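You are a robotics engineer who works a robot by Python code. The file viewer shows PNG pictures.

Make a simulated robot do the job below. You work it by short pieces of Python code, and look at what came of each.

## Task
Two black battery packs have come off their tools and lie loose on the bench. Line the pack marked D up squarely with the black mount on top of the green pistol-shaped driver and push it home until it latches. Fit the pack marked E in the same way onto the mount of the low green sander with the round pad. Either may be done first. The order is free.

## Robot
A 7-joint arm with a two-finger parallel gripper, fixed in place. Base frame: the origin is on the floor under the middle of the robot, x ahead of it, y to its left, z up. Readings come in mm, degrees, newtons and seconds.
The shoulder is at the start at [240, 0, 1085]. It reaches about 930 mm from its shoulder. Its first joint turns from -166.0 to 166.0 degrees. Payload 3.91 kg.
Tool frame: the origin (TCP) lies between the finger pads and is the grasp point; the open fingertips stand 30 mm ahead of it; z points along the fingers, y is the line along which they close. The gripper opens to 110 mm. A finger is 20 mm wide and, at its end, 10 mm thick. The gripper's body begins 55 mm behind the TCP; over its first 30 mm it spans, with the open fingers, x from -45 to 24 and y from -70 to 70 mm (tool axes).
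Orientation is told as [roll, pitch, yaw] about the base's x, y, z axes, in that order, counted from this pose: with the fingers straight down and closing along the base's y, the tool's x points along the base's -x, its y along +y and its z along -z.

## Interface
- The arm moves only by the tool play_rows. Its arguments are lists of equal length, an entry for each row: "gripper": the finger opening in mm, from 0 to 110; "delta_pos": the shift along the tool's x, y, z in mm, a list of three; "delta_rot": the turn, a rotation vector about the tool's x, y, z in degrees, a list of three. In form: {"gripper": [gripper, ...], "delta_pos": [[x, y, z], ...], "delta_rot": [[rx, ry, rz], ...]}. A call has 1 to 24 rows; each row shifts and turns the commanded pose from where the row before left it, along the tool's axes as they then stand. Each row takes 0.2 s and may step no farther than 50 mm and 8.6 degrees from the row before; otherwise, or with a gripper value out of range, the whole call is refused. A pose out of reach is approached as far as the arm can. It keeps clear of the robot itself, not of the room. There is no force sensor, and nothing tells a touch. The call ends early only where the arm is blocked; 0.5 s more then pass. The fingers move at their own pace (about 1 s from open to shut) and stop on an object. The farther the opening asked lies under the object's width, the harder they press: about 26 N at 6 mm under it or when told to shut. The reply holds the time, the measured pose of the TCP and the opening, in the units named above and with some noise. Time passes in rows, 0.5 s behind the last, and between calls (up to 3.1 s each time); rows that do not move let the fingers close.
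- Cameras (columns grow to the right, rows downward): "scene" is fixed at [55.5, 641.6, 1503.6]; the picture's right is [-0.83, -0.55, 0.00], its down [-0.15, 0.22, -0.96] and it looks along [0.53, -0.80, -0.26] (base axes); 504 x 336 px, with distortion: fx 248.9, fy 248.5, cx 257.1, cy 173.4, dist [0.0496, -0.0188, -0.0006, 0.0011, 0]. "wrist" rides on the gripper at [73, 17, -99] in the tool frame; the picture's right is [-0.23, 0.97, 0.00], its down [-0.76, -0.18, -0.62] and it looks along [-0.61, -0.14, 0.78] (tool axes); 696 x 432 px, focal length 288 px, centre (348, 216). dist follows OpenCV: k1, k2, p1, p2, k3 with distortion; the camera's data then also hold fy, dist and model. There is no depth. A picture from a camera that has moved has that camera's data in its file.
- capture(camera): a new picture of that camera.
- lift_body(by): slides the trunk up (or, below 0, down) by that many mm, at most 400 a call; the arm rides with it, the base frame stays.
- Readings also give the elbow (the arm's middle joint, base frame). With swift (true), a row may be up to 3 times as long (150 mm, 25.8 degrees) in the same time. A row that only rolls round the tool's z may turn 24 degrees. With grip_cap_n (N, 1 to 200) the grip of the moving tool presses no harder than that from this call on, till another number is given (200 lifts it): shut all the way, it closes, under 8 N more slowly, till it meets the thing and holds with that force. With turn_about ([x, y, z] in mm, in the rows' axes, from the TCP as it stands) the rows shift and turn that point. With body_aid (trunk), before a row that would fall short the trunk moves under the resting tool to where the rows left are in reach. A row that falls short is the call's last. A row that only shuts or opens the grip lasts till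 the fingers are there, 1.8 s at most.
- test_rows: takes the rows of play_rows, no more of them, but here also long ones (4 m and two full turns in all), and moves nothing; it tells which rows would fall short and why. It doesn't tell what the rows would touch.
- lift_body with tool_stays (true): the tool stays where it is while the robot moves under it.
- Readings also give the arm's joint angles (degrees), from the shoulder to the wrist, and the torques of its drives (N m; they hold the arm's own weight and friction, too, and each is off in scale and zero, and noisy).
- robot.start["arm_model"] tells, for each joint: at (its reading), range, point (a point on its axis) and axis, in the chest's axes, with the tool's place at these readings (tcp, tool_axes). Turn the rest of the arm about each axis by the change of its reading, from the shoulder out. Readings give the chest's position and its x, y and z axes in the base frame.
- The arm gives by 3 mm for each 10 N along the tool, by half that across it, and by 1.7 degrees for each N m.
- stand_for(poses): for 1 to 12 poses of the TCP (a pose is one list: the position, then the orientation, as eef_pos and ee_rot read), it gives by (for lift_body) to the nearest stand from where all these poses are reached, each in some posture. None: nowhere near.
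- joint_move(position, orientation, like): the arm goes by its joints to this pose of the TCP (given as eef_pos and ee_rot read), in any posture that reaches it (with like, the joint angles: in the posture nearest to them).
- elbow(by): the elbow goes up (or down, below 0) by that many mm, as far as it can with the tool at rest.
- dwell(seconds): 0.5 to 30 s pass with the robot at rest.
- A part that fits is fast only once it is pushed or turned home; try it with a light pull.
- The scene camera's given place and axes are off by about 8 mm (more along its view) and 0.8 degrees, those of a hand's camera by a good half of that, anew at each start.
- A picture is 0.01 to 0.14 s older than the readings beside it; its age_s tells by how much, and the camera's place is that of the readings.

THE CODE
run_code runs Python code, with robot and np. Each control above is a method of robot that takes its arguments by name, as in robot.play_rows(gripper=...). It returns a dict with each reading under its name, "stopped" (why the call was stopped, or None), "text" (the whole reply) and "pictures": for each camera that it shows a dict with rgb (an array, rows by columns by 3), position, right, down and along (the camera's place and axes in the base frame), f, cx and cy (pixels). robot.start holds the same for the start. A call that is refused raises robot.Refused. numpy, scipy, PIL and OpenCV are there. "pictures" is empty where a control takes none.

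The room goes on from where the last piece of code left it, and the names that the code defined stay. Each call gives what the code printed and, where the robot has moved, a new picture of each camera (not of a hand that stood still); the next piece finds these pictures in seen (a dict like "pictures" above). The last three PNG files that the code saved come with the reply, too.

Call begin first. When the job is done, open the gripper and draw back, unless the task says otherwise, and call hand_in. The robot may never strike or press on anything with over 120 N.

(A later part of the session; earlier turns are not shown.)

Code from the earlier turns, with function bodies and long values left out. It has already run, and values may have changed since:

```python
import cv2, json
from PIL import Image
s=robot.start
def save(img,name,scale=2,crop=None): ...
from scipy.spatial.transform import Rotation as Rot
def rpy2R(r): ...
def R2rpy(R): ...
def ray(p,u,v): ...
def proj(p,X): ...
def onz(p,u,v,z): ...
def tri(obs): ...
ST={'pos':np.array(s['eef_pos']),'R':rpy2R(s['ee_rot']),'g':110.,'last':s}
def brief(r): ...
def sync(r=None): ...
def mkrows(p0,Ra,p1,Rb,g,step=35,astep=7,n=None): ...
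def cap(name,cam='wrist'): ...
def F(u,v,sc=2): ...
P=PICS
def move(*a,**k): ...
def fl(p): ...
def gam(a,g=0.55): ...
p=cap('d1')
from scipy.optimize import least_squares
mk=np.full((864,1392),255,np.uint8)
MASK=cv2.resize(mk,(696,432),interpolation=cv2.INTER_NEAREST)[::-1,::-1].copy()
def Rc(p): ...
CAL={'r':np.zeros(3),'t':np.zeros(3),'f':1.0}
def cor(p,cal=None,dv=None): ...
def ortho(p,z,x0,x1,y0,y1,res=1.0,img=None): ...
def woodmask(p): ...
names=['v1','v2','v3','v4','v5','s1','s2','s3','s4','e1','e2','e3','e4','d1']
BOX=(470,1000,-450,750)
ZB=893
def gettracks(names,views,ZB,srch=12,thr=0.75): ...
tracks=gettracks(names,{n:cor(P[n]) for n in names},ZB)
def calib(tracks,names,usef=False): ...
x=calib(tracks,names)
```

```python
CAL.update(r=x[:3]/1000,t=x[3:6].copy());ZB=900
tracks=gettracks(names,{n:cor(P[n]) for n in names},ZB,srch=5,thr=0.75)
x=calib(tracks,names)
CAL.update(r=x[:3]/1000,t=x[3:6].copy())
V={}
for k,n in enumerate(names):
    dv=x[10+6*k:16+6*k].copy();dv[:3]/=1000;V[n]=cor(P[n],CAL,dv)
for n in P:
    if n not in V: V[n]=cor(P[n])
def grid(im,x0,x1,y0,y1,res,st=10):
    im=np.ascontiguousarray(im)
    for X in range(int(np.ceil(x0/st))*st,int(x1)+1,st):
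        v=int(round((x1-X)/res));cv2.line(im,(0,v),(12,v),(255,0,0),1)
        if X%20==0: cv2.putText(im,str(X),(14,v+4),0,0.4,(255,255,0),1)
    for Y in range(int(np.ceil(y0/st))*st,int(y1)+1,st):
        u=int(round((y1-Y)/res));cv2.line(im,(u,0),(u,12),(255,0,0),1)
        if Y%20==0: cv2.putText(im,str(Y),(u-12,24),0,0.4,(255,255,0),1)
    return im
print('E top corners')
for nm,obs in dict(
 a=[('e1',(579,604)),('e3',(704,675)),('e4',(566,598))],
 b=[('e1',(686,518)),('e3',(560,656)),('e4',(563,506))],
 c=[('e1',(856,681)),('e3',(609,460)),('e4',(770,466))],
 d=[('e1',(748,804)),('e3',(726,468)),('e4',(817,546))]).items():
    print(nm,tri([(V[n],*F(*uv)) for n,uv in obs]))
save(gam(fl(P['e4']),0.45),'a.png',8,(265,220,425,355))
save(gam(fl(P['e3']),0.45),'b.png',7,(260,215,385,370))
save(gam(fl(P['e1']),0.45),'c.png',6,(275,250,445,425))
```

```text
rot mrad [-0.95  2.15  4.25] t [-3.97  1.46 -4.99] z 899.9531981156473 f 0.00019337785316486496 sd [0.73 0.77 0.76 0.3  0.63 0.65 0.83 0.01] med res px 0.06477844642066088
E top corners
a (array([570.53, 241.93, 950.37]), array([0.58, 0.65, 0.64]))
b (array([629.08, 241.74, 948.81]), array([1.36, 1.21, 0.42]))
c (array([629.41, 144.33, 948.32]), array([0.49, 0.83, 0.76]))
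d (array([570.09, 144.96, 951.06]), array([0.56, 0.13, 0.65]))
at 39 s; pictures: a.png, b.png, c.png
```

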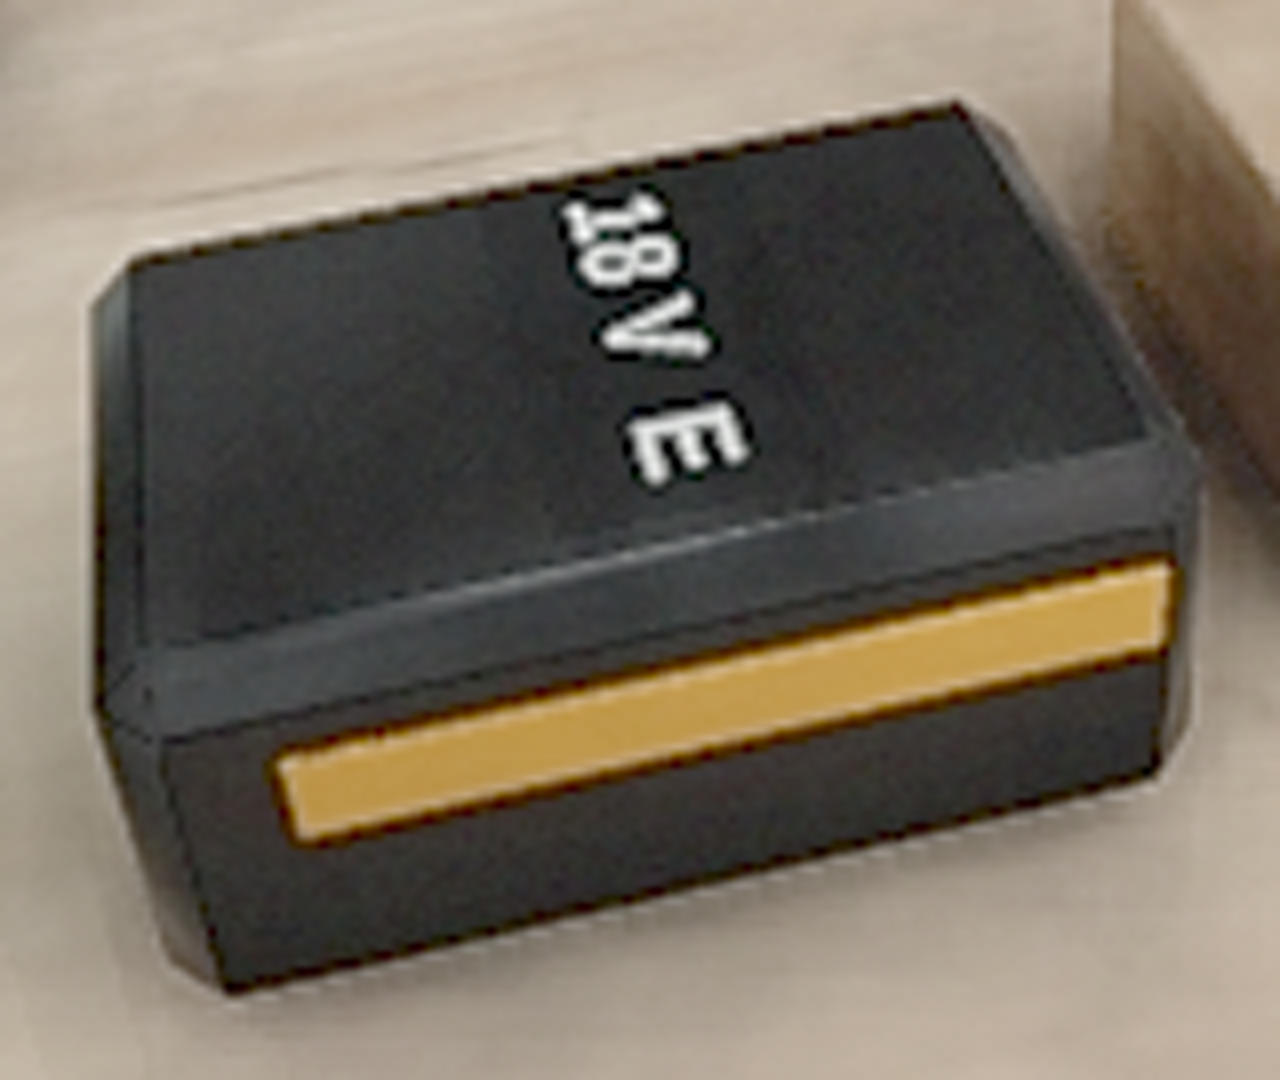

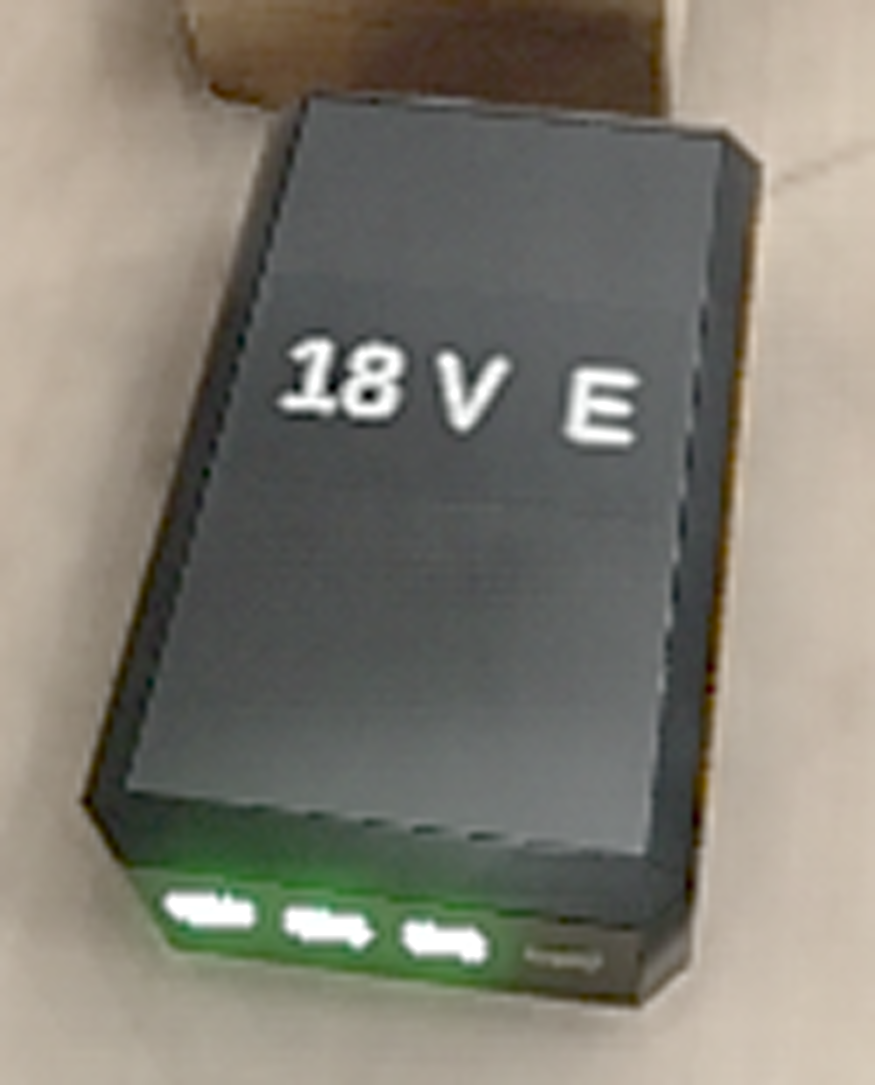

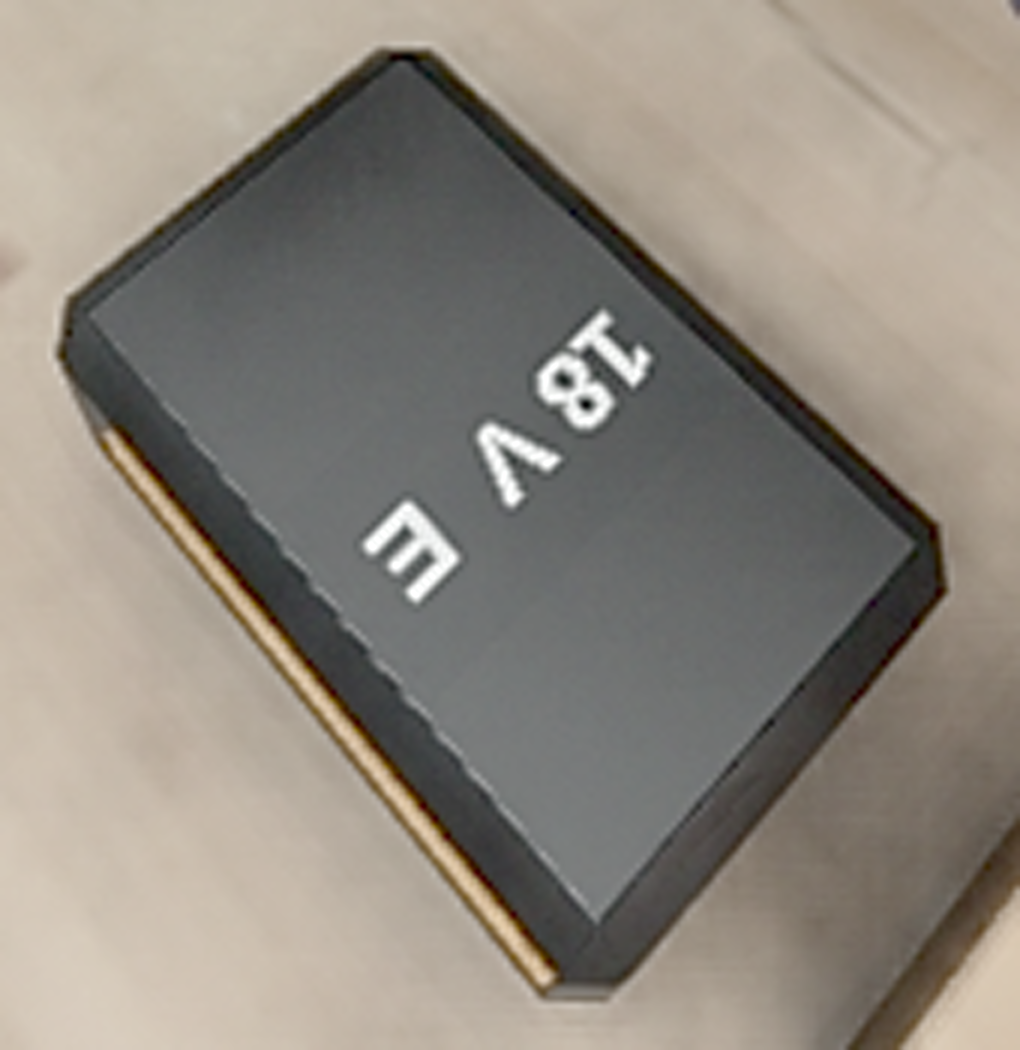

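```python
from scipy.ndimage import map_coordinates
import itertools
def cbox(L,W,H,c):
    v=[]
    for sx,sy,sz in itertools.product((-1,1),repeat=3):
        v+= [[sx*L/2,sy*(W/2-c),sz*(H/2-c)],[sx*(L/2-c),sy*W/2,sz*(H/2-c)],[sx*(L/2-c),sy*(W/2-c),sz*H/2]]
    return np.array(v)
def cedges():
    E=[];S=list(itertools.product((-1,1),repeat=3))
    for i,a in enumerate(S):
        E+=[(3*i,3*i+1),(3*i+1,3*i+2),(3*i,3*i+2)]
        for j,b in enumerate(S):
            if j>i and sum(np.array(a)!=np.array(b))==1:
                ax=int(np.argmax(np.array(a)!=np.array(b)))
                E+=[(3*i+k,3*j+k) for k in range(3) if k!=ax]
    return E
CE=cedges()
def Rz(a): return Rot.from_euler('z',a,degrees=True).as_matrix()
def chan_dark(p): return np.sqrt(p['rgb'].astype(float).mean(2))*16
def chan_green(p):
    a=p['rgb'].astype(float);return cv2.GaussianBlur((a[...,0]*1.0-0.45*a[...,1]),(0,0),0.3)*1.5
def silfit(model,x0,views,chan,free,srch=(5,3,2,2),prior=None,keep=None,thr=10,mask=True,verbose=True):
    x=np.array(x0,float);free=list(free);C=[chan(v) for v in views]
    for sr in srch:
        obs=[];Vx=model(x)
        for k,v in enumerate(views):
            uv=proj(v,Vx);h=cv2.convexHull(uv.astype(np.float32),returnPoints=False)[:,0];cen=uv.mean(0)
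            for i,j in zip(h,np.roll(h,-1)):
                d=uv[j]-uv[i];l=np.linalg.norm(d)
                if l<5: continue
                nrm=np.array([d[1],-d[0]])/l
                if nrm@(uv[i]-cen)<0: nrm=-nrm
                for t in np.arange(2,l-1.9,2.0)/l:
                    q=uv[i]+t*d
                    if not(6<q[0]<C[k].shape[1]-7 and 6<q[1]<C[k].shape[0]-7): continue
                    if mask is True and 'dist' not in v and not MASK[int(q[1]),int(q[0])]: continue
                    if keep is not None and not keep(Vx[i]+t*(Vx[j]-Vx[i]),x,k): continue
                    ss=np.arange(-sr-0.5,sr+0.51,0.125);pr=map_coordinates(C[k],[q[1]+ss*nrm[1],q[0]+ss*nrm[0]],order=1)
                    g=pr[8:]-pr[:-8];m=np.argmax(g)
                    if g[m]<thr: continue
                    lo,hi=max(0,m-8),min(len(g),m+9);w=np.maximum(g[lo:hi]-0.4*g[m],0);off=(w*ss[4:-4][lo:hi]).sum()/w.sum()
                    obs.append((k,i,j,*(q+off*nrm),np.sign(nrm@np.array([d[1],-d[0]]))))
        obs=np.array(obs)
        def res(z):
            xx=x.copy();xx[free]=z;Vx=model(xx);out=[]
            for k,v in enumerate(views):
                o=obs[obs[:,0]==k]
                if not len(o): continue
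                uv=proj(v,Vx);a=uv[o[:,1].astype(int)];b=uv[o[:,2].astype(int)];d=b-a;n=np.stack([d[:,1],-d[:,0]],1)/np.linalg.norm(d,axis=1)[:,None]
                out.append(((o[:,3:5]-a)*n).sum(1)*o[:,5])
            if prior is not None: out.append(prior(xx))
            return np.concatenate(out)
        sol=least_squares(res,x[free],loss='cauchy',f_scale=0.5);x[free]=sol.x
    if verbose: print('n',len(obs),'med',np.median(np.abs(sol.fun)).round(2),'x',x)
    return x
def overlay(v,Vx,edges=None,sc=5,pad=25,g=0.55,extra=None,flip=True):
    uv=proj(v,Vx);Hh,Ww=v['rgb'].shape[:2]
    lo=np.clip(uv.min(0)-pad,0,[Ww-2,Hh-2]).astype(int);hi=np.clip(uv.max(0)+pad,2,[Ww,Hh]).astype(int)
    im=cv2.resize(gam(v['rgb'][lo[1]:hi[1],lo[0]:hi[0]],g),None,fx=sc,fy=sc,interpolation=cv2.INTER_CUBIC)
    def dr(Vx,edges,col):
        q=((proj(v,Vx)-lo+0.5)*sc-0.5)
        if edges is None:
            h=cv2.convexHull(q.astype(np.float32),returnPoints=False)[:,0];edges=zip(h,np.roll(h,-1))
        for i,j in edges: cv2.line(im,tuple((q[i]*16).astype(int).tolist()),tuple((q[j]*16).astype(int).tolist()),col,1,cv2.LINE_AA,4)
    dr(Vx,edges,(255,0,0))
    for a,e in (extra or []): dr(a,e,(255,255,0))
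    return np.ascontiguousarray(im[::-1,::-1]) if flip and 'dist' not in v else im
def tile(ims,name,cols=3,size=(520,480)):
    rows=(len(ims)+cols-1)//cols;T=np.zeros((rows*size[1],cols*size[0],3),np.uint8)
    for k,im in enumerate(ims):
        s_=min(size[0]/im.shape[1],size[1]/im.shape[0]);im=cv2.resize(im,None,fx=s_,fy=s_,interpolation=cv2.INTER_AREA)[:size[1],:size[0]]
        T[(k//cols)*size[1]:(k//cols)*size[1]+im.shape[0],(k%cols)*size[0]:(k%cols)*size[0]+im.shape[1]]=im
    Image.fromarray(T).save(name)
def packm(x): return cbox(x[4],x[5],x[6],x[7])@Rz(x[3]).T+[x[0],x[1],x[2]+x[6]/2]
vs=['e1','e2','e3','e4','v1','s1']
xE=silfit(packm,[600,193,900,90,109,71,50,6],[V[n] for n in vs],chan_dark,range(8))
tile([overlay(V[n],packm(xE)) for n in vs],'a.png')
print(onz(V['d1'],*F(725,570),950))
vs=['d1','v4','v1','e4','v2','v5']
xD=silfit(packm,[600,-122,900,90,*xE[4:]],[V[n] for n in vs],chan_dark,[0,1,3],srch=(10,6,3,2,2))
tile([overlay(V[n],packm(xD)) for n in vs],'b.png')
```

```text
n 965 med 0.16 x [599.59 193.28 900.16  89.83 109.48  71.49  49.33   5.81]
[ 597.28 -140.52  950.  ]
n 410 med 0.16 x [ 599.08 -121.48  900.     89.91  109.48   71.49   49.33    5.81]
at 39 s; pictures: a.png, b.png
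```

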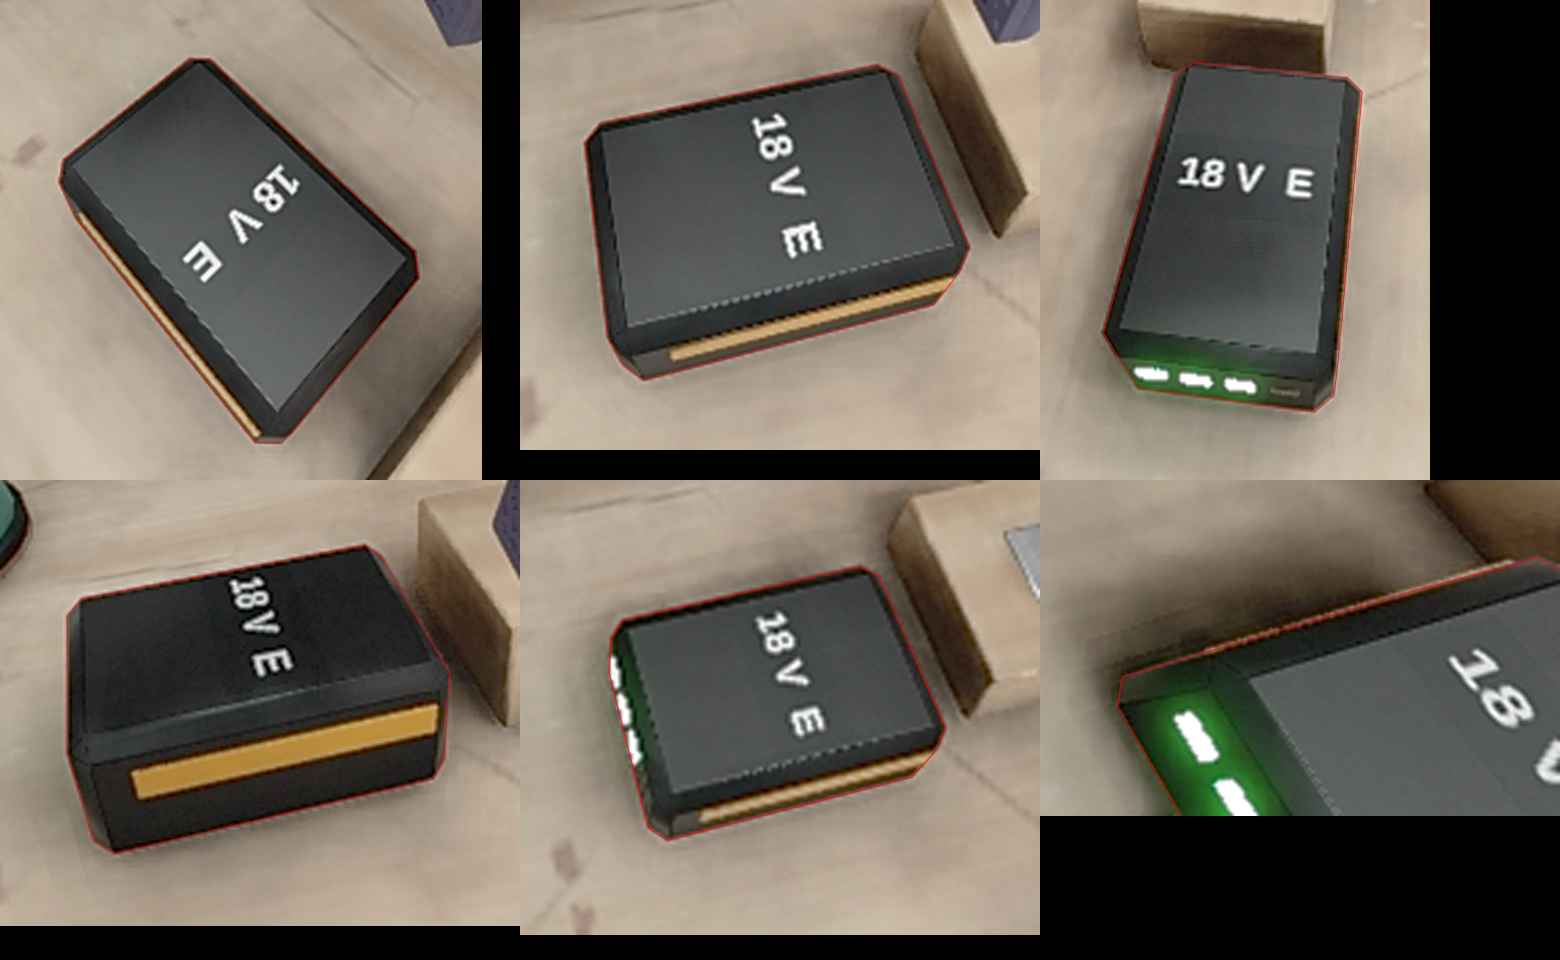

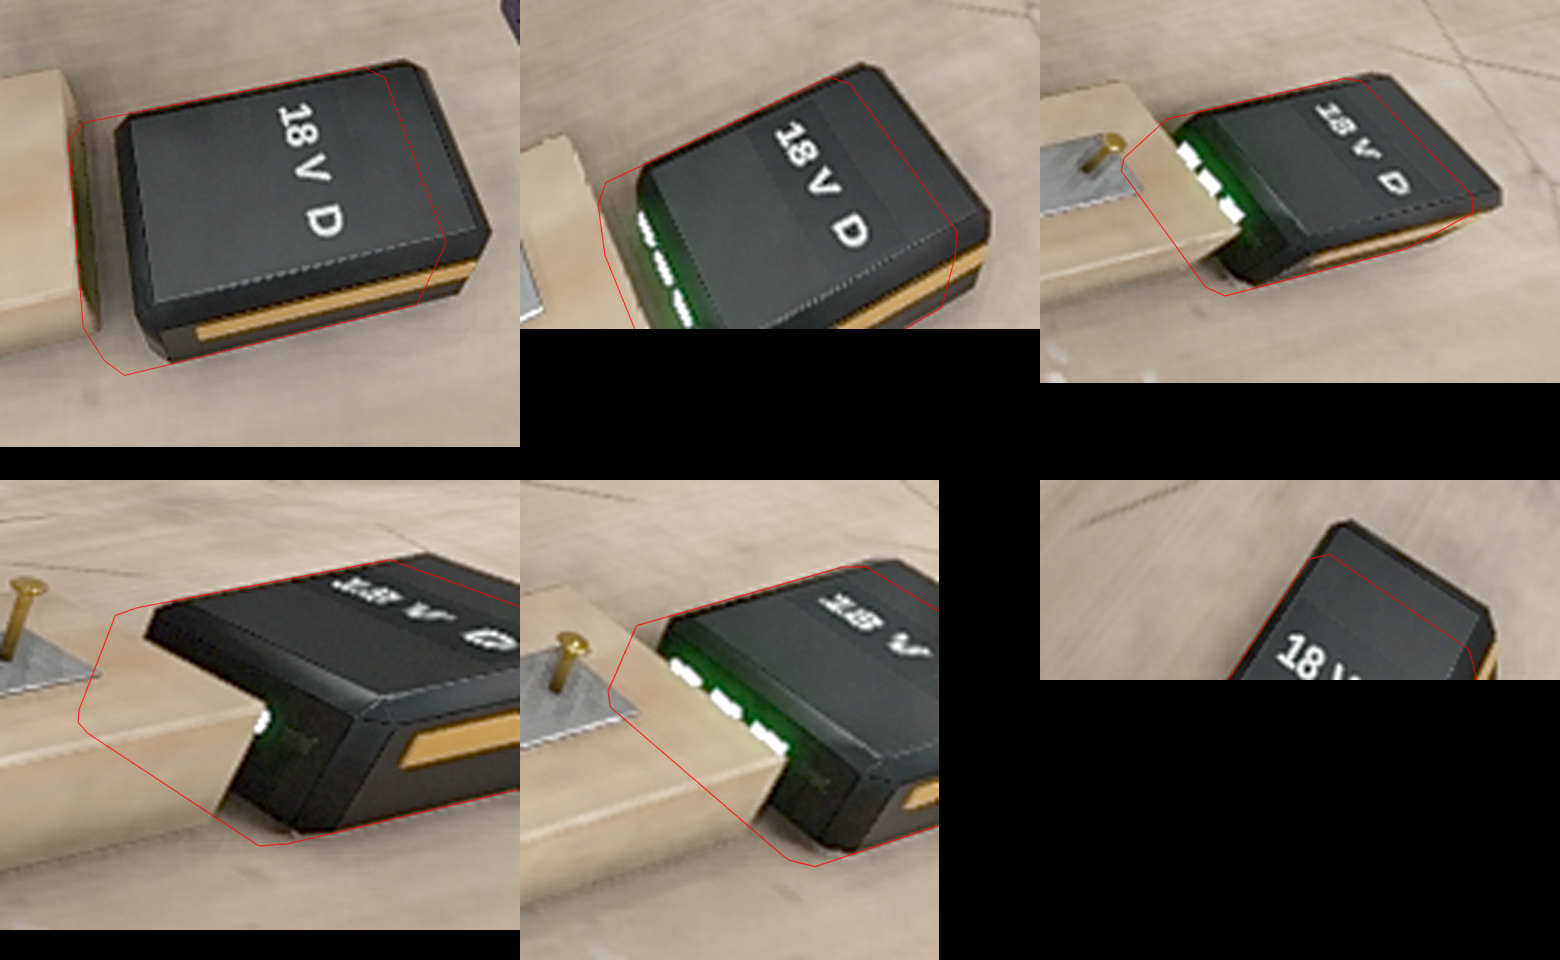

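```python
vs=['d1','v4','v1','v5']
xD=silfit(packm,[599.3,-136,900,90,*xE[4:]],[V[n] for n in vs],chan_dark,[0,1,3],srch=(4,3,2,2))
print('sander dot',tri([(V['v1'],*F(551,425)),(V['v2'],*F(615,600)),(V['v3'],*F(977,606)),(V['s4'],*F(888,676))]))
print('tail c1',tri([(V['s1'],*F(581,509)),(V['s2'],*F(587,452)),(V['s4'],*F(669,494))]))
print('tail c2',tri([(V['s1'],*F(580,624)),(V['s2'],*F(579,514)),(V['s3'],*F(659,640))]))
# tail: x,y = centre of outer end, z top, yaw (outward), L,W,H,c
def tailm(x): return (cbox(x[4],x[5],x[6],x[7])+[-x[4]/2,0,-x[6]/2])@Rz(x[3]).T+x[:3]
vs=['s1','s2','s3','s4','v2','v3']
tile([overlay(V[n],tailm([742,490,945,97,130,70,26,5])) for n in vs],'a.png')
for n,a,b in [('farL',(655,658),(867,608)),('farR',(737,635),(936,589)),('nearR',(787,665),(1034,603)),('nearL',(685,693),(950,628)),('tip',(823,808),(1171,711))]:
    print(n,tri([(V['v6'],*F(*a)),(V['v7'],*F(*b))]))
print('shelf corner',tri([(V['v6'],*F(1207,231)),(V['v7'],*F(1371,207))]))
```

```text
n 438 med 0.1 x [ 599.08 -136.45  900.     89.96  109.48   71.49   49.33    5.81]
sander dot (array([ 756.99,  334.74, 1019.69]), array([0.17, 0.26, 0.05, 0.08]))
tail c1 (array([803.9 , 459.22, 944.22]), array([0.86, 0.45, 0.63]))
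tail c2 (array([743.77, 466.53, 945.38]), array([1.  , 1.78, 2.68]))
farL (array([1051.84,  -67.27, 1095.55]), array([0.23, 0.23]))
farR (array([1063.43, -137.42, 1094.98]), array([0.58, 0.58]))
nearR (array([ 955.28, -150.01, 1094.  ]), array([0.13, 0.13]))
nearL (array([ 948.57,  -81.19, 1094.2 ]), array([0.32, 0.32]))
tip (array([ 842.79, -127.75, 1062.37]), array([0.74, 0.74]))
shelf corner (array([ 988.56, -609.56, 1351.32]), array([0.45, 0.45]))
at 39 s; pictures: a.png
```

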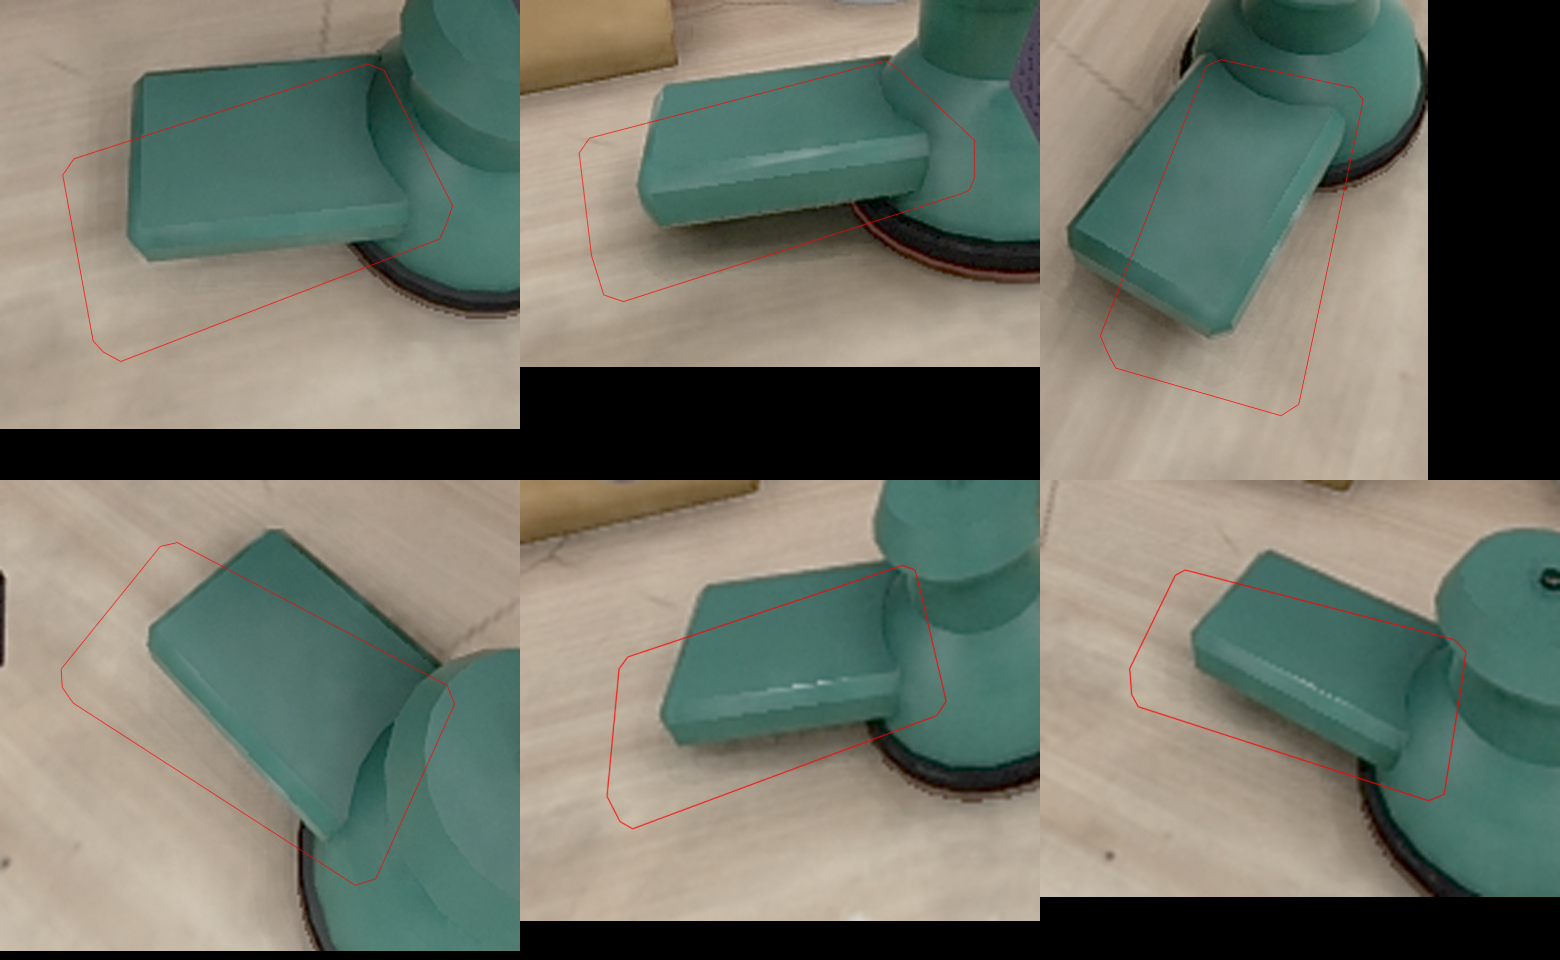

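```python
vs=['s1','s2','s3','s4','v2','v3']
def keepT(X,x,k): return (X-x[:3])@Rz(x[3])[:,0]>-68
xT=silfit(tailm,[774.5,468,945,82.5,130,70,26,5],[V[n] for n in vs],chan_green,[0,1,2,3,5,6,7],keep=keepT,thr=8)
print('dist end-head',np.linalg.norm(xT[:2]-[757,334.7]),np.degrees(np.arctan2(xT[1]-334.7,xT[0]-757)))
def ring(c,r,z,n=48): return np.array([[c[0]+r*np.cos(a),c[1]+r*np.sin(a),z] for a in np.linspace(0,2*np.pi,n,endpoint=False)])
HC=np.array([757,334.7])
tile([overlay(V[n],np.r_[tailm(xT),ring(HC,65,900),ring(HC,40,1020)],CE,sc=4,extra=[(ring(HC,62,900),None),(ring(HC,47,xT[2]),None),(ring(HC,30,975),None),(ring(HC,39,997),None)]) for n in vs],'a.png')
def platem(x): return (cbox(x[4],x[5],x[6],x[7])+[0,0,-x[6]/2])@Rz(x[3]).T+x[:3]
vs=['v6','v7','v5']
xP=silfit(platem,[1004.8,-109,1094.7,7,108,71,6,0.8],[V[n] for n in vs],chan_dark,[0,1,2,3,4,5,6],thr=25)
tile([overlay(V[n],platem(xP),CE,sc=8,pad=12) for n in vs],'b.png')
```

```text
n 453 med 0.14 x [774.06 468.92 944.9   82.64 130.    72.21  23.54   5.86]
dist end-head 135.29702921663605 82.75525578357613
n 190 med 0.16 x [1006.84 -108.1  1095.13    6.72  110.09   71.35    6.48    0.8 ]
at 39 s; pictures: a.png, b.png
```

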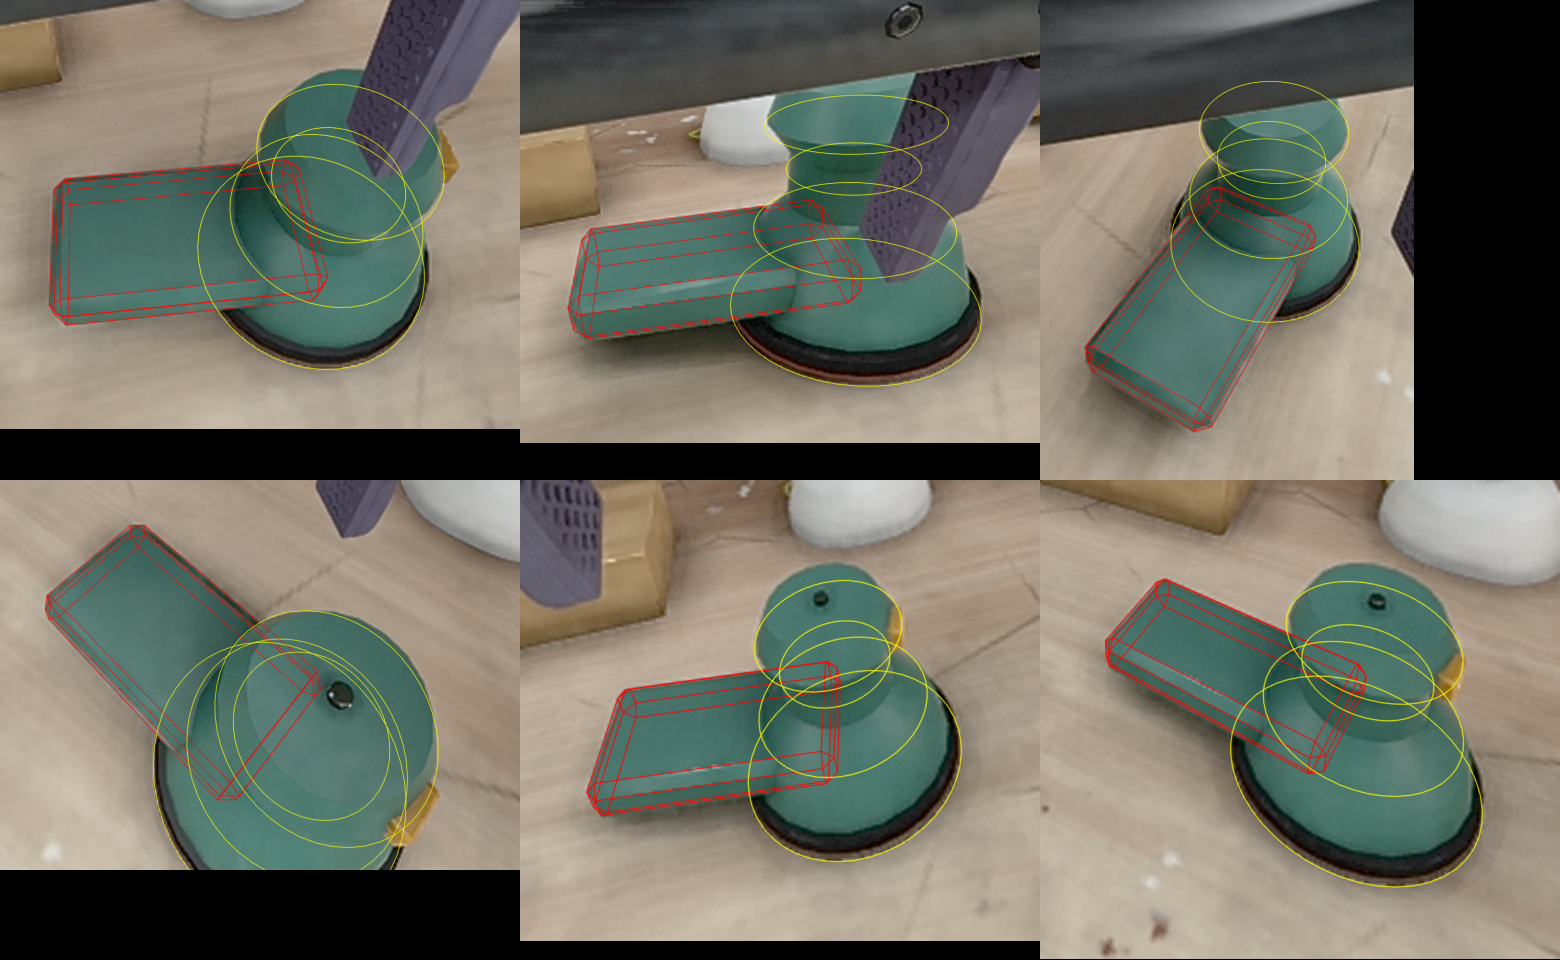

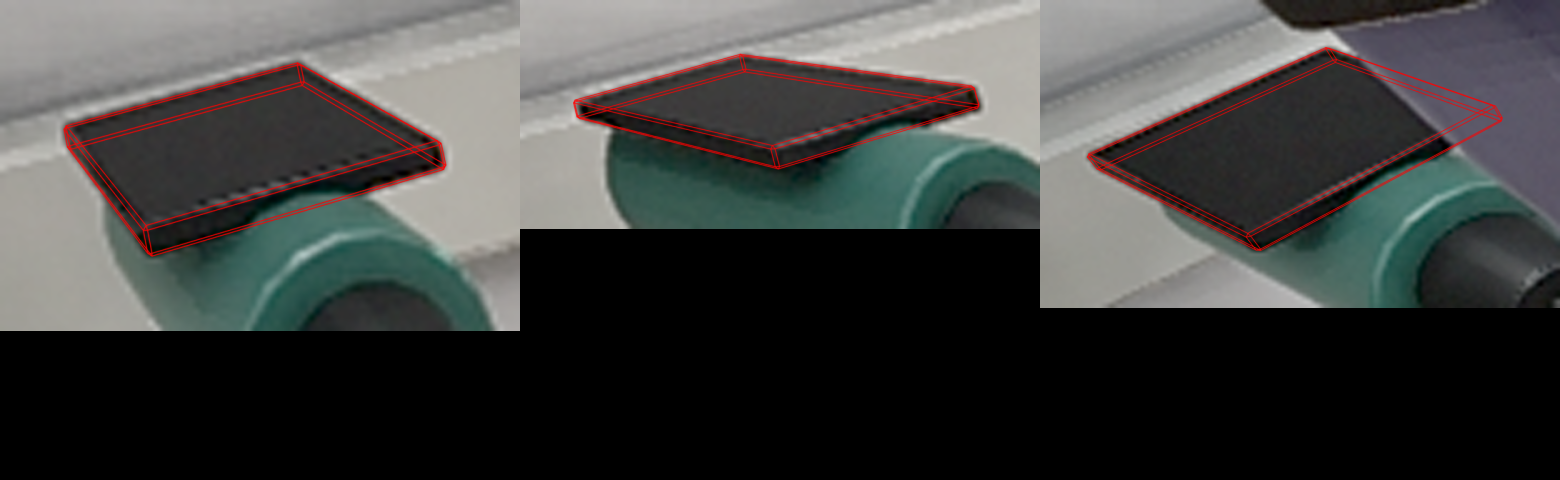

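```python
AM=s['arm_model'];AT=np.array(AM['at']);PT=np.array(AM['point']);AX=np.array(AM['axis']);AX/=np.linalg.norm(AX,axis=1)[:,None];RG=np.array(AM['range'])
def fk(q,chest=None,pts=False):
    chest=np.array(ST['last']['chest position']) if chest is None else np.array(chest)
    R=np.eye(3);t=np.zeros(3);J=[];A=[]
    for i in range(7):
        J.append(R@PT[i]+t+chest);A.append(R@AX[i])
        Ri=Rot.from_rotvec(AX[i]*np.radians(q[i]-AT[i])).as_matrix();t=t+R@(PT[i]-Ri@PT[i]);R=R@Ri
    p=R@np.array(AM['tcp'])+t+chest;Rt=R@np.array(AM['tool_axes']).T
    return (p,Rt,np.array(J),np.array(A)) if pts else (p,Rt)
print(fk(ST['last']['joint angles'])[0],ST['last']['eef_pos'])
def ik(pos,R,q0,chest=None,fix=None):
    def res(q):
        p,Rt=fk(q,chest);e=[(p-pos),np.degrees(Rot.from_matrix(Rt@R.T).as_rotvec())*3,(q-q0)*0.002]
        if fix: e.append([(q[fix[0]]-fix[1])*1.0])
        return np.concatenate(e)
    so=least_squares(res,np.clip(q0,RG[:,0]+1,RG[:,1]-1),bounds=(RG[:,0],RG[:,1]),max_nfev=40)
    return so.x,np.linalg.norm(so.fun[:6])
def scan(pos,rpy,chest):
    print('pose',pos,rpy,chest)
    for q3 in (-90,-60,-30,0,30,60,90):
        out=[]
        for q5 in(-80,80):
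          for q6 in (-80,80):
            for q7 in (-100,100):
                q,e=ik(np.array(pos,float),rpy2R(rpy),np.array([-q3*0.5,100,q3,80,q5,q6,q7.__float__()]),chest,fix=(2,q3))
                if e<1 and not any(np.abs(q-o).max()<5 for o in out): out.append(q)
        for q in out: print('  ',q.round(0),'elbow',fk(q,chest,True)[2][3].round(0))
for ch in ([139,0,1165],):
    scan([599,-142,937],[0,-40,90],ch)
    scan([1001,-109,1132],[0,-40,6.7],ch)
```

```text
[ 570.82 -118.89 1079.83] [571.5, -117.4, 1082.1]
pose [599, -142, 937] [0, -40, 90] [139, 0, 1165]
   [ 95.  74. -90. 113. -67.  84. 107.] elbow [ 246. -347. 1064.]
   [ 95.  74. -90. 113. 113. -84. -73.] elbow [ 246. -347. 1064.]
   [ 86.  43. -63. 113. -88. 115. 114.] elbow [ 288. -252.  910.]
   [  86.   43.  -63.  113.   92. -115.  -66.] elbow [ 288. -252.  910.]
pose [1001, -109, 1132] [0, -40, 6.7] [139, 0, 1165]
   [  42.  103.  -90.   61.  -89.   57. -165.] elbow [ 522. -211. 1244.]
   [ 42. 103. -90.  61.  91. -57.  15.] elbow [ 522. -211. 1244.]
   [ 38.  86. -60.  61.  63. -74.  11.] elbow [ 542. -197. 1155.]
   [  38.   86.  -60.   61. -117.   74. -169.] elbow [ 542. -197. 1155.]
   [ 26.  74. -30.  61.  37. -87.   0.] elbow [ 565. -141. 1096.]
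   [ 11.  70.   0.  61.  11. -93. -13.] elbow [ 583.  -68. 1076.]
   [ -4.  74.  30.  61. -15. -93. -28.] elbow [ 594.    7. 1096.]
   [ -5.  74.  31.  61. 164.  92. 151.] elbow [ 594.   10. 1098.]
   [-16.  86.  60.  61. -42. -85. -42.] elbow [ 594.   68. 1155.]
   [-16.  86.  60.  61. 138.  85. 138.] elbow [ 594.   68. 1155.]
   [-20. 103.  90.  61. -70. -70. -52.] elbow [ 581.   88. 1244.]
   [-20. 103.  90.  61. 110.  70. 128.] elbow [ 581.   88. 1244.]
at 39 s; pictures: none, as the robot has not moved
```

```python
r=robot.lift_body(by=75);sync(r);brief(r)
q0=np.array(r['joint angles'])
qm=np.array([88,100,-80,112,20,5,-100.])
qf,e=ik(np.array([599,-200,1090.]),rpy2R([0,-40,90]),np.array([95,95,-90,112,113,-84,-73.]),fix=(2,-85));print(qf,e)
for a,b in((q0,qm),(qm,qf)):
    for t in np.linspace(0,1,6):
        p_,R_,J,A=fk(a+t*(b-a),pts=True);print(p_.round(0),R_[:,2].round(2),'wrist',J[5].round(0),'elbow',J[3].round(0))
```

```text
t 40.8 pos [571.0, -117.5, 1154.7] rot [-0.1, 0.2, 0.2] gap 109.9 stopped None
   q [86.1, 107.0, -65.0, 123.3, -61.8, 100.5, -136.8] tau [-1.41, 14.3, 8.39, -3.76, 0.12, 0.22, -0.15] elbow [292.7, -337.2, 1282.9] trunk [-675.0, 7.0]
[ 96.07 100.15 -85.   104.54 140.6  -85.85 -81.56] 3.680057315634364e-05
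[ 572. -117. 1155.] [-0. -0. -1.] wrist [ 572. -116. 1360.] elbow [ 296. -336. 1279.]
[ 591.  -46. 1162.] [ 0.02  0.45 -0.89] wrist [ 586. -139. 1345.] elbow [ 295. -340. 1269.]
[ 625.   -0. 1205.] [ 0.13  0.79 -0.6 ] wrist [ 598. -161. 1329.] elbow [ 293. -343. 1259.]
[ 679.    2. 1260.] [ 0.34  0.91 -0.25] wrist [ 609. -184. 1311.] elbow [ 292. -346. 1249.]
[ 743.  -44. 1296.] [0.61 0.79 0.02] wrist [ 618. -206. 1291.] elbow [ 290. -349. 1239.]
[ 802. -125. 1291.] [0.86 0.5  0.1 ] wrist [ 626. -228. 1270.] elbow [ 288. -351. 1228.]
[ 802. -125. 1291.] [0.86 0.5  0.1 ] wrist [ 626. -228. 1270.] elbow [ 288. -351. 1228.]
[ 824. -210. 1258.] [ 0.98  0.19 -0.04] wrist [ 623. -249. 1266.] elbow [ 278. -352. 1228.]
[ 809. -267. 1185.] [ 0.93  0.01 -0.37] wrist [ 619. -270. 1261.] elbow [ 268. -353. 1228.]
[ 757. -276. 1111.] [ 0.7   0.07 -0.71] wrist [ 613. -290. 1256.] elbow [ 259. -354. 1227.]
[ 681. -244. 1073.] [ 0.36  0.33 -0.87] wrist [ 607. -311. 1252.] elbow [ 249. -355. 1227.]
[ 599. -200. 1090.] [ 0.    0.64 -0.77] wrist [ 599. -332. 1247.] elbow [ 239. -355. 1226.]
at 41 s; pictures: scene, wrist
```

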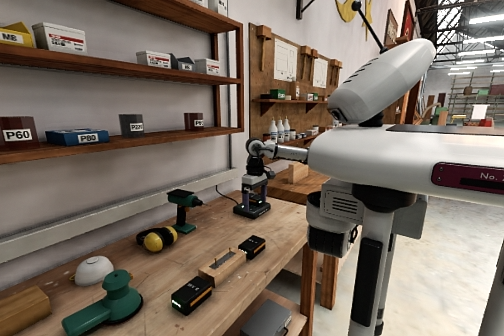

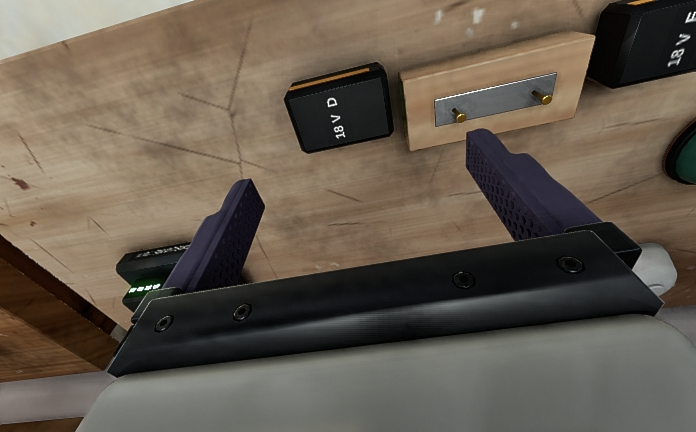

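```python
def jmove(q):
    p_,R_=fk(q);r=robot.joint_move(position=p_.tolist(),orientation=R2rpy(R_).tolist(),like=[float(a) for a in q]);sync(r);brief(r);return r
for q in ([87,103,-73,117,-25,50,-118],[90,100,-80,112,15,15,-100],[92,102,-80,110,60,-25,-95],[96,103,-85,104,125,-65,-85]):
    r=jmove(np.array(q,float))
    if r['stopped'] or np.abs(np.array(r['joint angles'])-q).max()>25: print(r['text']);break
```

```text
t 42.6 pos [669.2, -4.0, 1228.4] rot [62.3, 21.0, -29.9] gap 109.9 stopped None
   q [85.8, 100.4, -71.5, 116.8, -29.0, 51.2, -114.7] tau [-1.26, 14.07, 9.47, -2.47, 0.48, -0.72, -0.12] elbow [301.5, -350.7, 1235.4] trunk [-675.0, 7.0]
t 44.5 pos [777.1, -114.7, 1289.5] rot [121.7, 78.9, -20.3] gap 109.9 stopped None
   q [90.1, 101.4, -80.7, 111.9, 20.6, 15.3, -104.8] tau [-1.11, 15.08, 10.73, -1.98, 0.19, 0.13, -0.13] elbow [272.5, -350.2, 1234.4] trunk [-675.0, 7.0]
t 46.0 pos [809.6, -256.2, 1233.6] rot [-70.5, 49.4, 107.0] gap 109.9 stopped None
   q [92.0, 101.2, -80.0, 110.3, 59.0, -25.4, -95.0] tau [-1.26, 17.09, 10.63, -2.31, -0.26, 0.99, -0.07] elbow [261.5, -356.7, 1238.1] trunk [-675.0, 7.0]
t 48.2 pos [678.9, -251.4, 1092.1] rot [-25.1, -23.3, 94.7] gap 109.9 stopped None
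   q [96.2, 102.4, -84.6, 104.1, 124.5, -65.4, -85.0] tau [-1.86, 16.46, 10.12, -2.26, 0.24, 0.61, -0.13] elbow [235.9, -350.0, 1241.0] trunk [-675.0, 7.0]
at 48 s; pictures: scene, wrist
```

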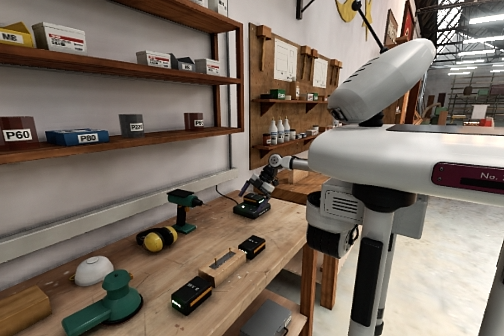

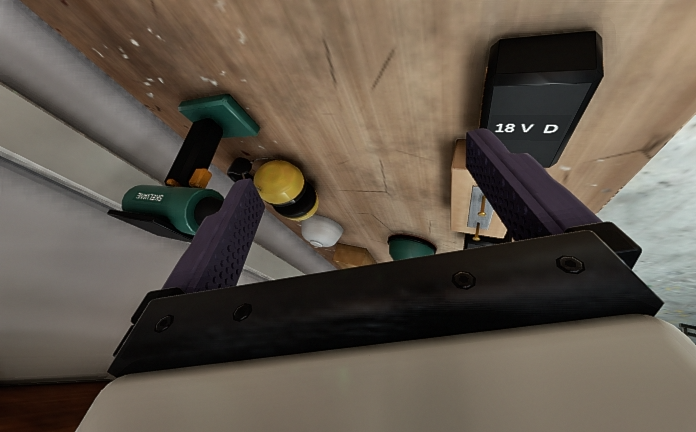

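```python
def snap(name):
    p=cap(name);V[name]=cor(p);return V[name]
snap('p0')
move([780,-170,1190],[0,-40,20],test=True)
r=move([780,-170,1190],[0,-40,20])
snap('p1')
move([1001,-109,1135],[0,-40,6.7],test=True)
r=move([920,-118,1175],[0,-40,6.7])
snap('p2')
save(gam(fl(P['p2']),0.7),'a.png',2)
```

```text
every row is in reach
t 50.7 pos [779.5, -171.2, 1190.0] rot [0.4, -40.0, 19.5] gap 109.9 stopped None
   q [82.6, 108.8, -76.9, 102.9, 108.5, -58.0, 4.9] tau [-1.55, 16.57, 10.6, -2.72, 0.03, 0.99, -0.14] elbow [318.6, -330.8, 1286.1] trunk [-675.0, 7.0]
   err [-0.5 -1.2  0. ] ang [ 0.29  0.1  -0.24]
every row is in reach
t 52.2 pos [920.0, -119.4, 1173.2] rot [0.4, -39.9, 6.4] gap 109.9 stopped None
   q [56.7, 107.3, -84.2, 81.6, 91.8, -60.6, 23.4] tau [-1.1, 19.85, 9.97, -2.05, -0.29, 0.94, -0.1] elbow [457.4, -267.4, 1270.9] trunk [-675.0, 7.0]
   err [ 0.  -1.4 -1.8] ang [ 0.29  0.13 -0.04]
at 52 s; pictures: scene, wrist, a.png
```

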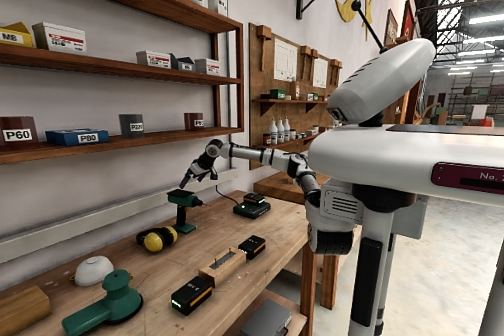

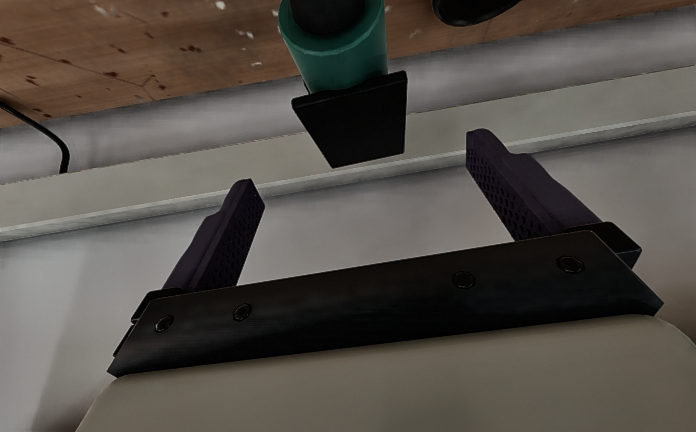

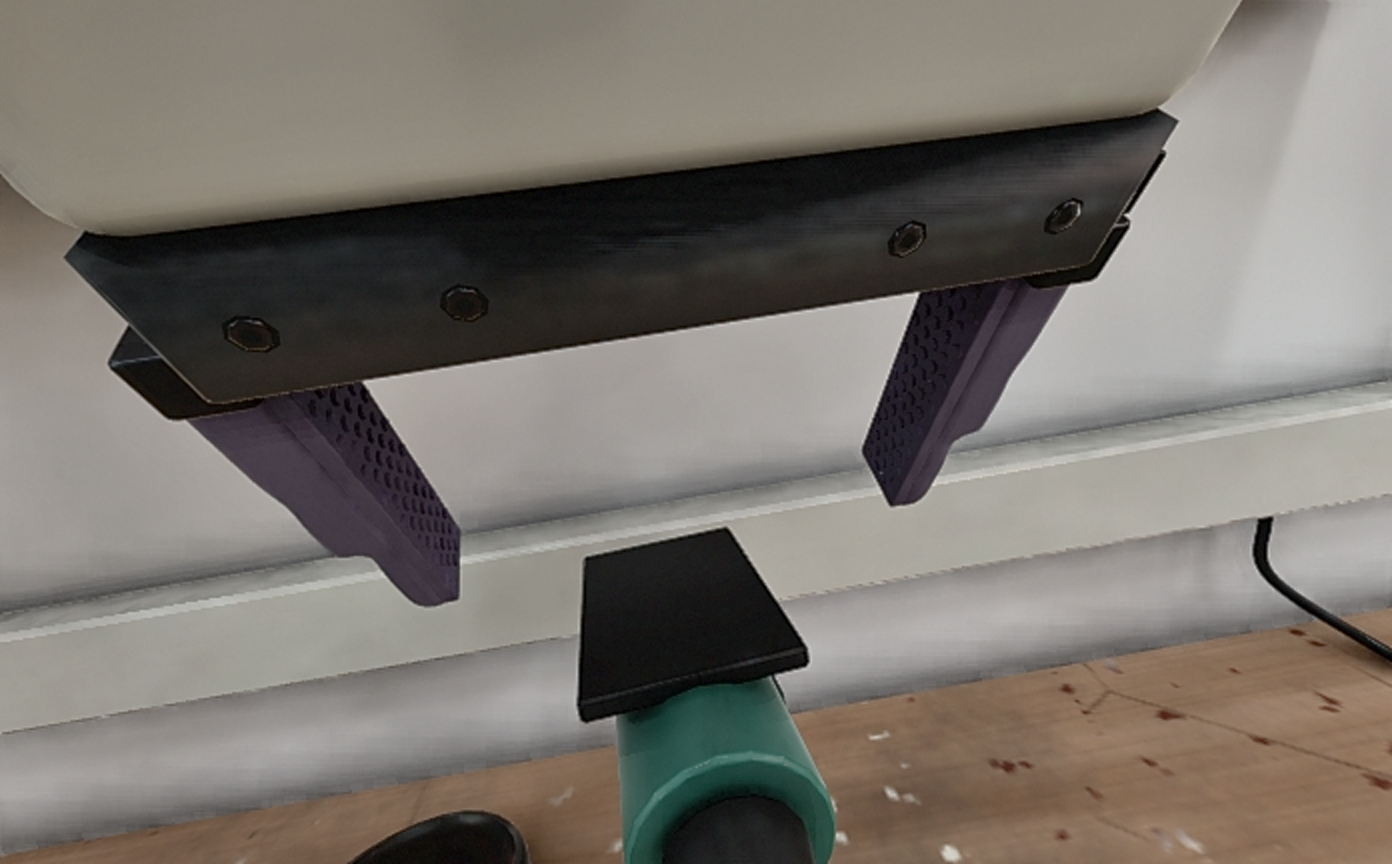

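```python
r=move([975,-112,1160],[0,-40,6.7],step=20)
snap('p3')
print('wrist',fk(r['joint angles'],pts=True)[2][5])
vs=['p1','p2','p3','v6','v7','v5']
xP=silfit(platem,xP,[V[n] for n in vs],chan_dark,[0,1,2,3,4,5,6],thr=22,srch=(4,3,2,2))
for n in ['p1','p2','p3']: silfit(platem,xP,[V[n]],chan_dark,[0,1,2,3],thr=22,srch=(3,2,2))
tile([overlay(V[n],platem(xP),CE,sc=6,pad=12) for n in vs],'b.png')
sc=cap('sc1','scene');save(gam(sc['rgb'],0.8),'a.png',7,(140,110,280,245))
```

```text
t 53.2 pos [974.5, -113.7, 1159.1] rot [0.4, -39.9, 6.5] gap 109.9 stopped None
   q [47.2, 105.1, -86.9, 67.8, 91.8, -60.0, 17.6] tau [-0.99, 22.87, 9.22, -1.7, -0.26, 0.95, -0.04] elbow [503.2, -233.1, 1252.8] trunk [-675.0, 7.0]
   err [-0.5 -1.7 -0.9] ang [0.29 0.13 0.06]
wrist [ 843.83 -129.6  1315.77]
n 654 med 0.36 x [1004.88 -106.35 1095.71    6.3   109.98   73.09    6.78    0.8 ]
n 79 med 0.25 x [1010.89 -105.1  1093.17    6.58  109.98   73.09    6.78    0.8 ]
n 151 med 0.2 x [1005.94 -106.83 1093.97    6.44  109.98   73.09    6.78    0.8 ]
n 221 med 0.23 x [1004.58 -106.35 1096.07    6.31  109.98   73.09    6.78    0.8 ]
at 53 s; pictures: scene, wrist, b.png, a.png
```

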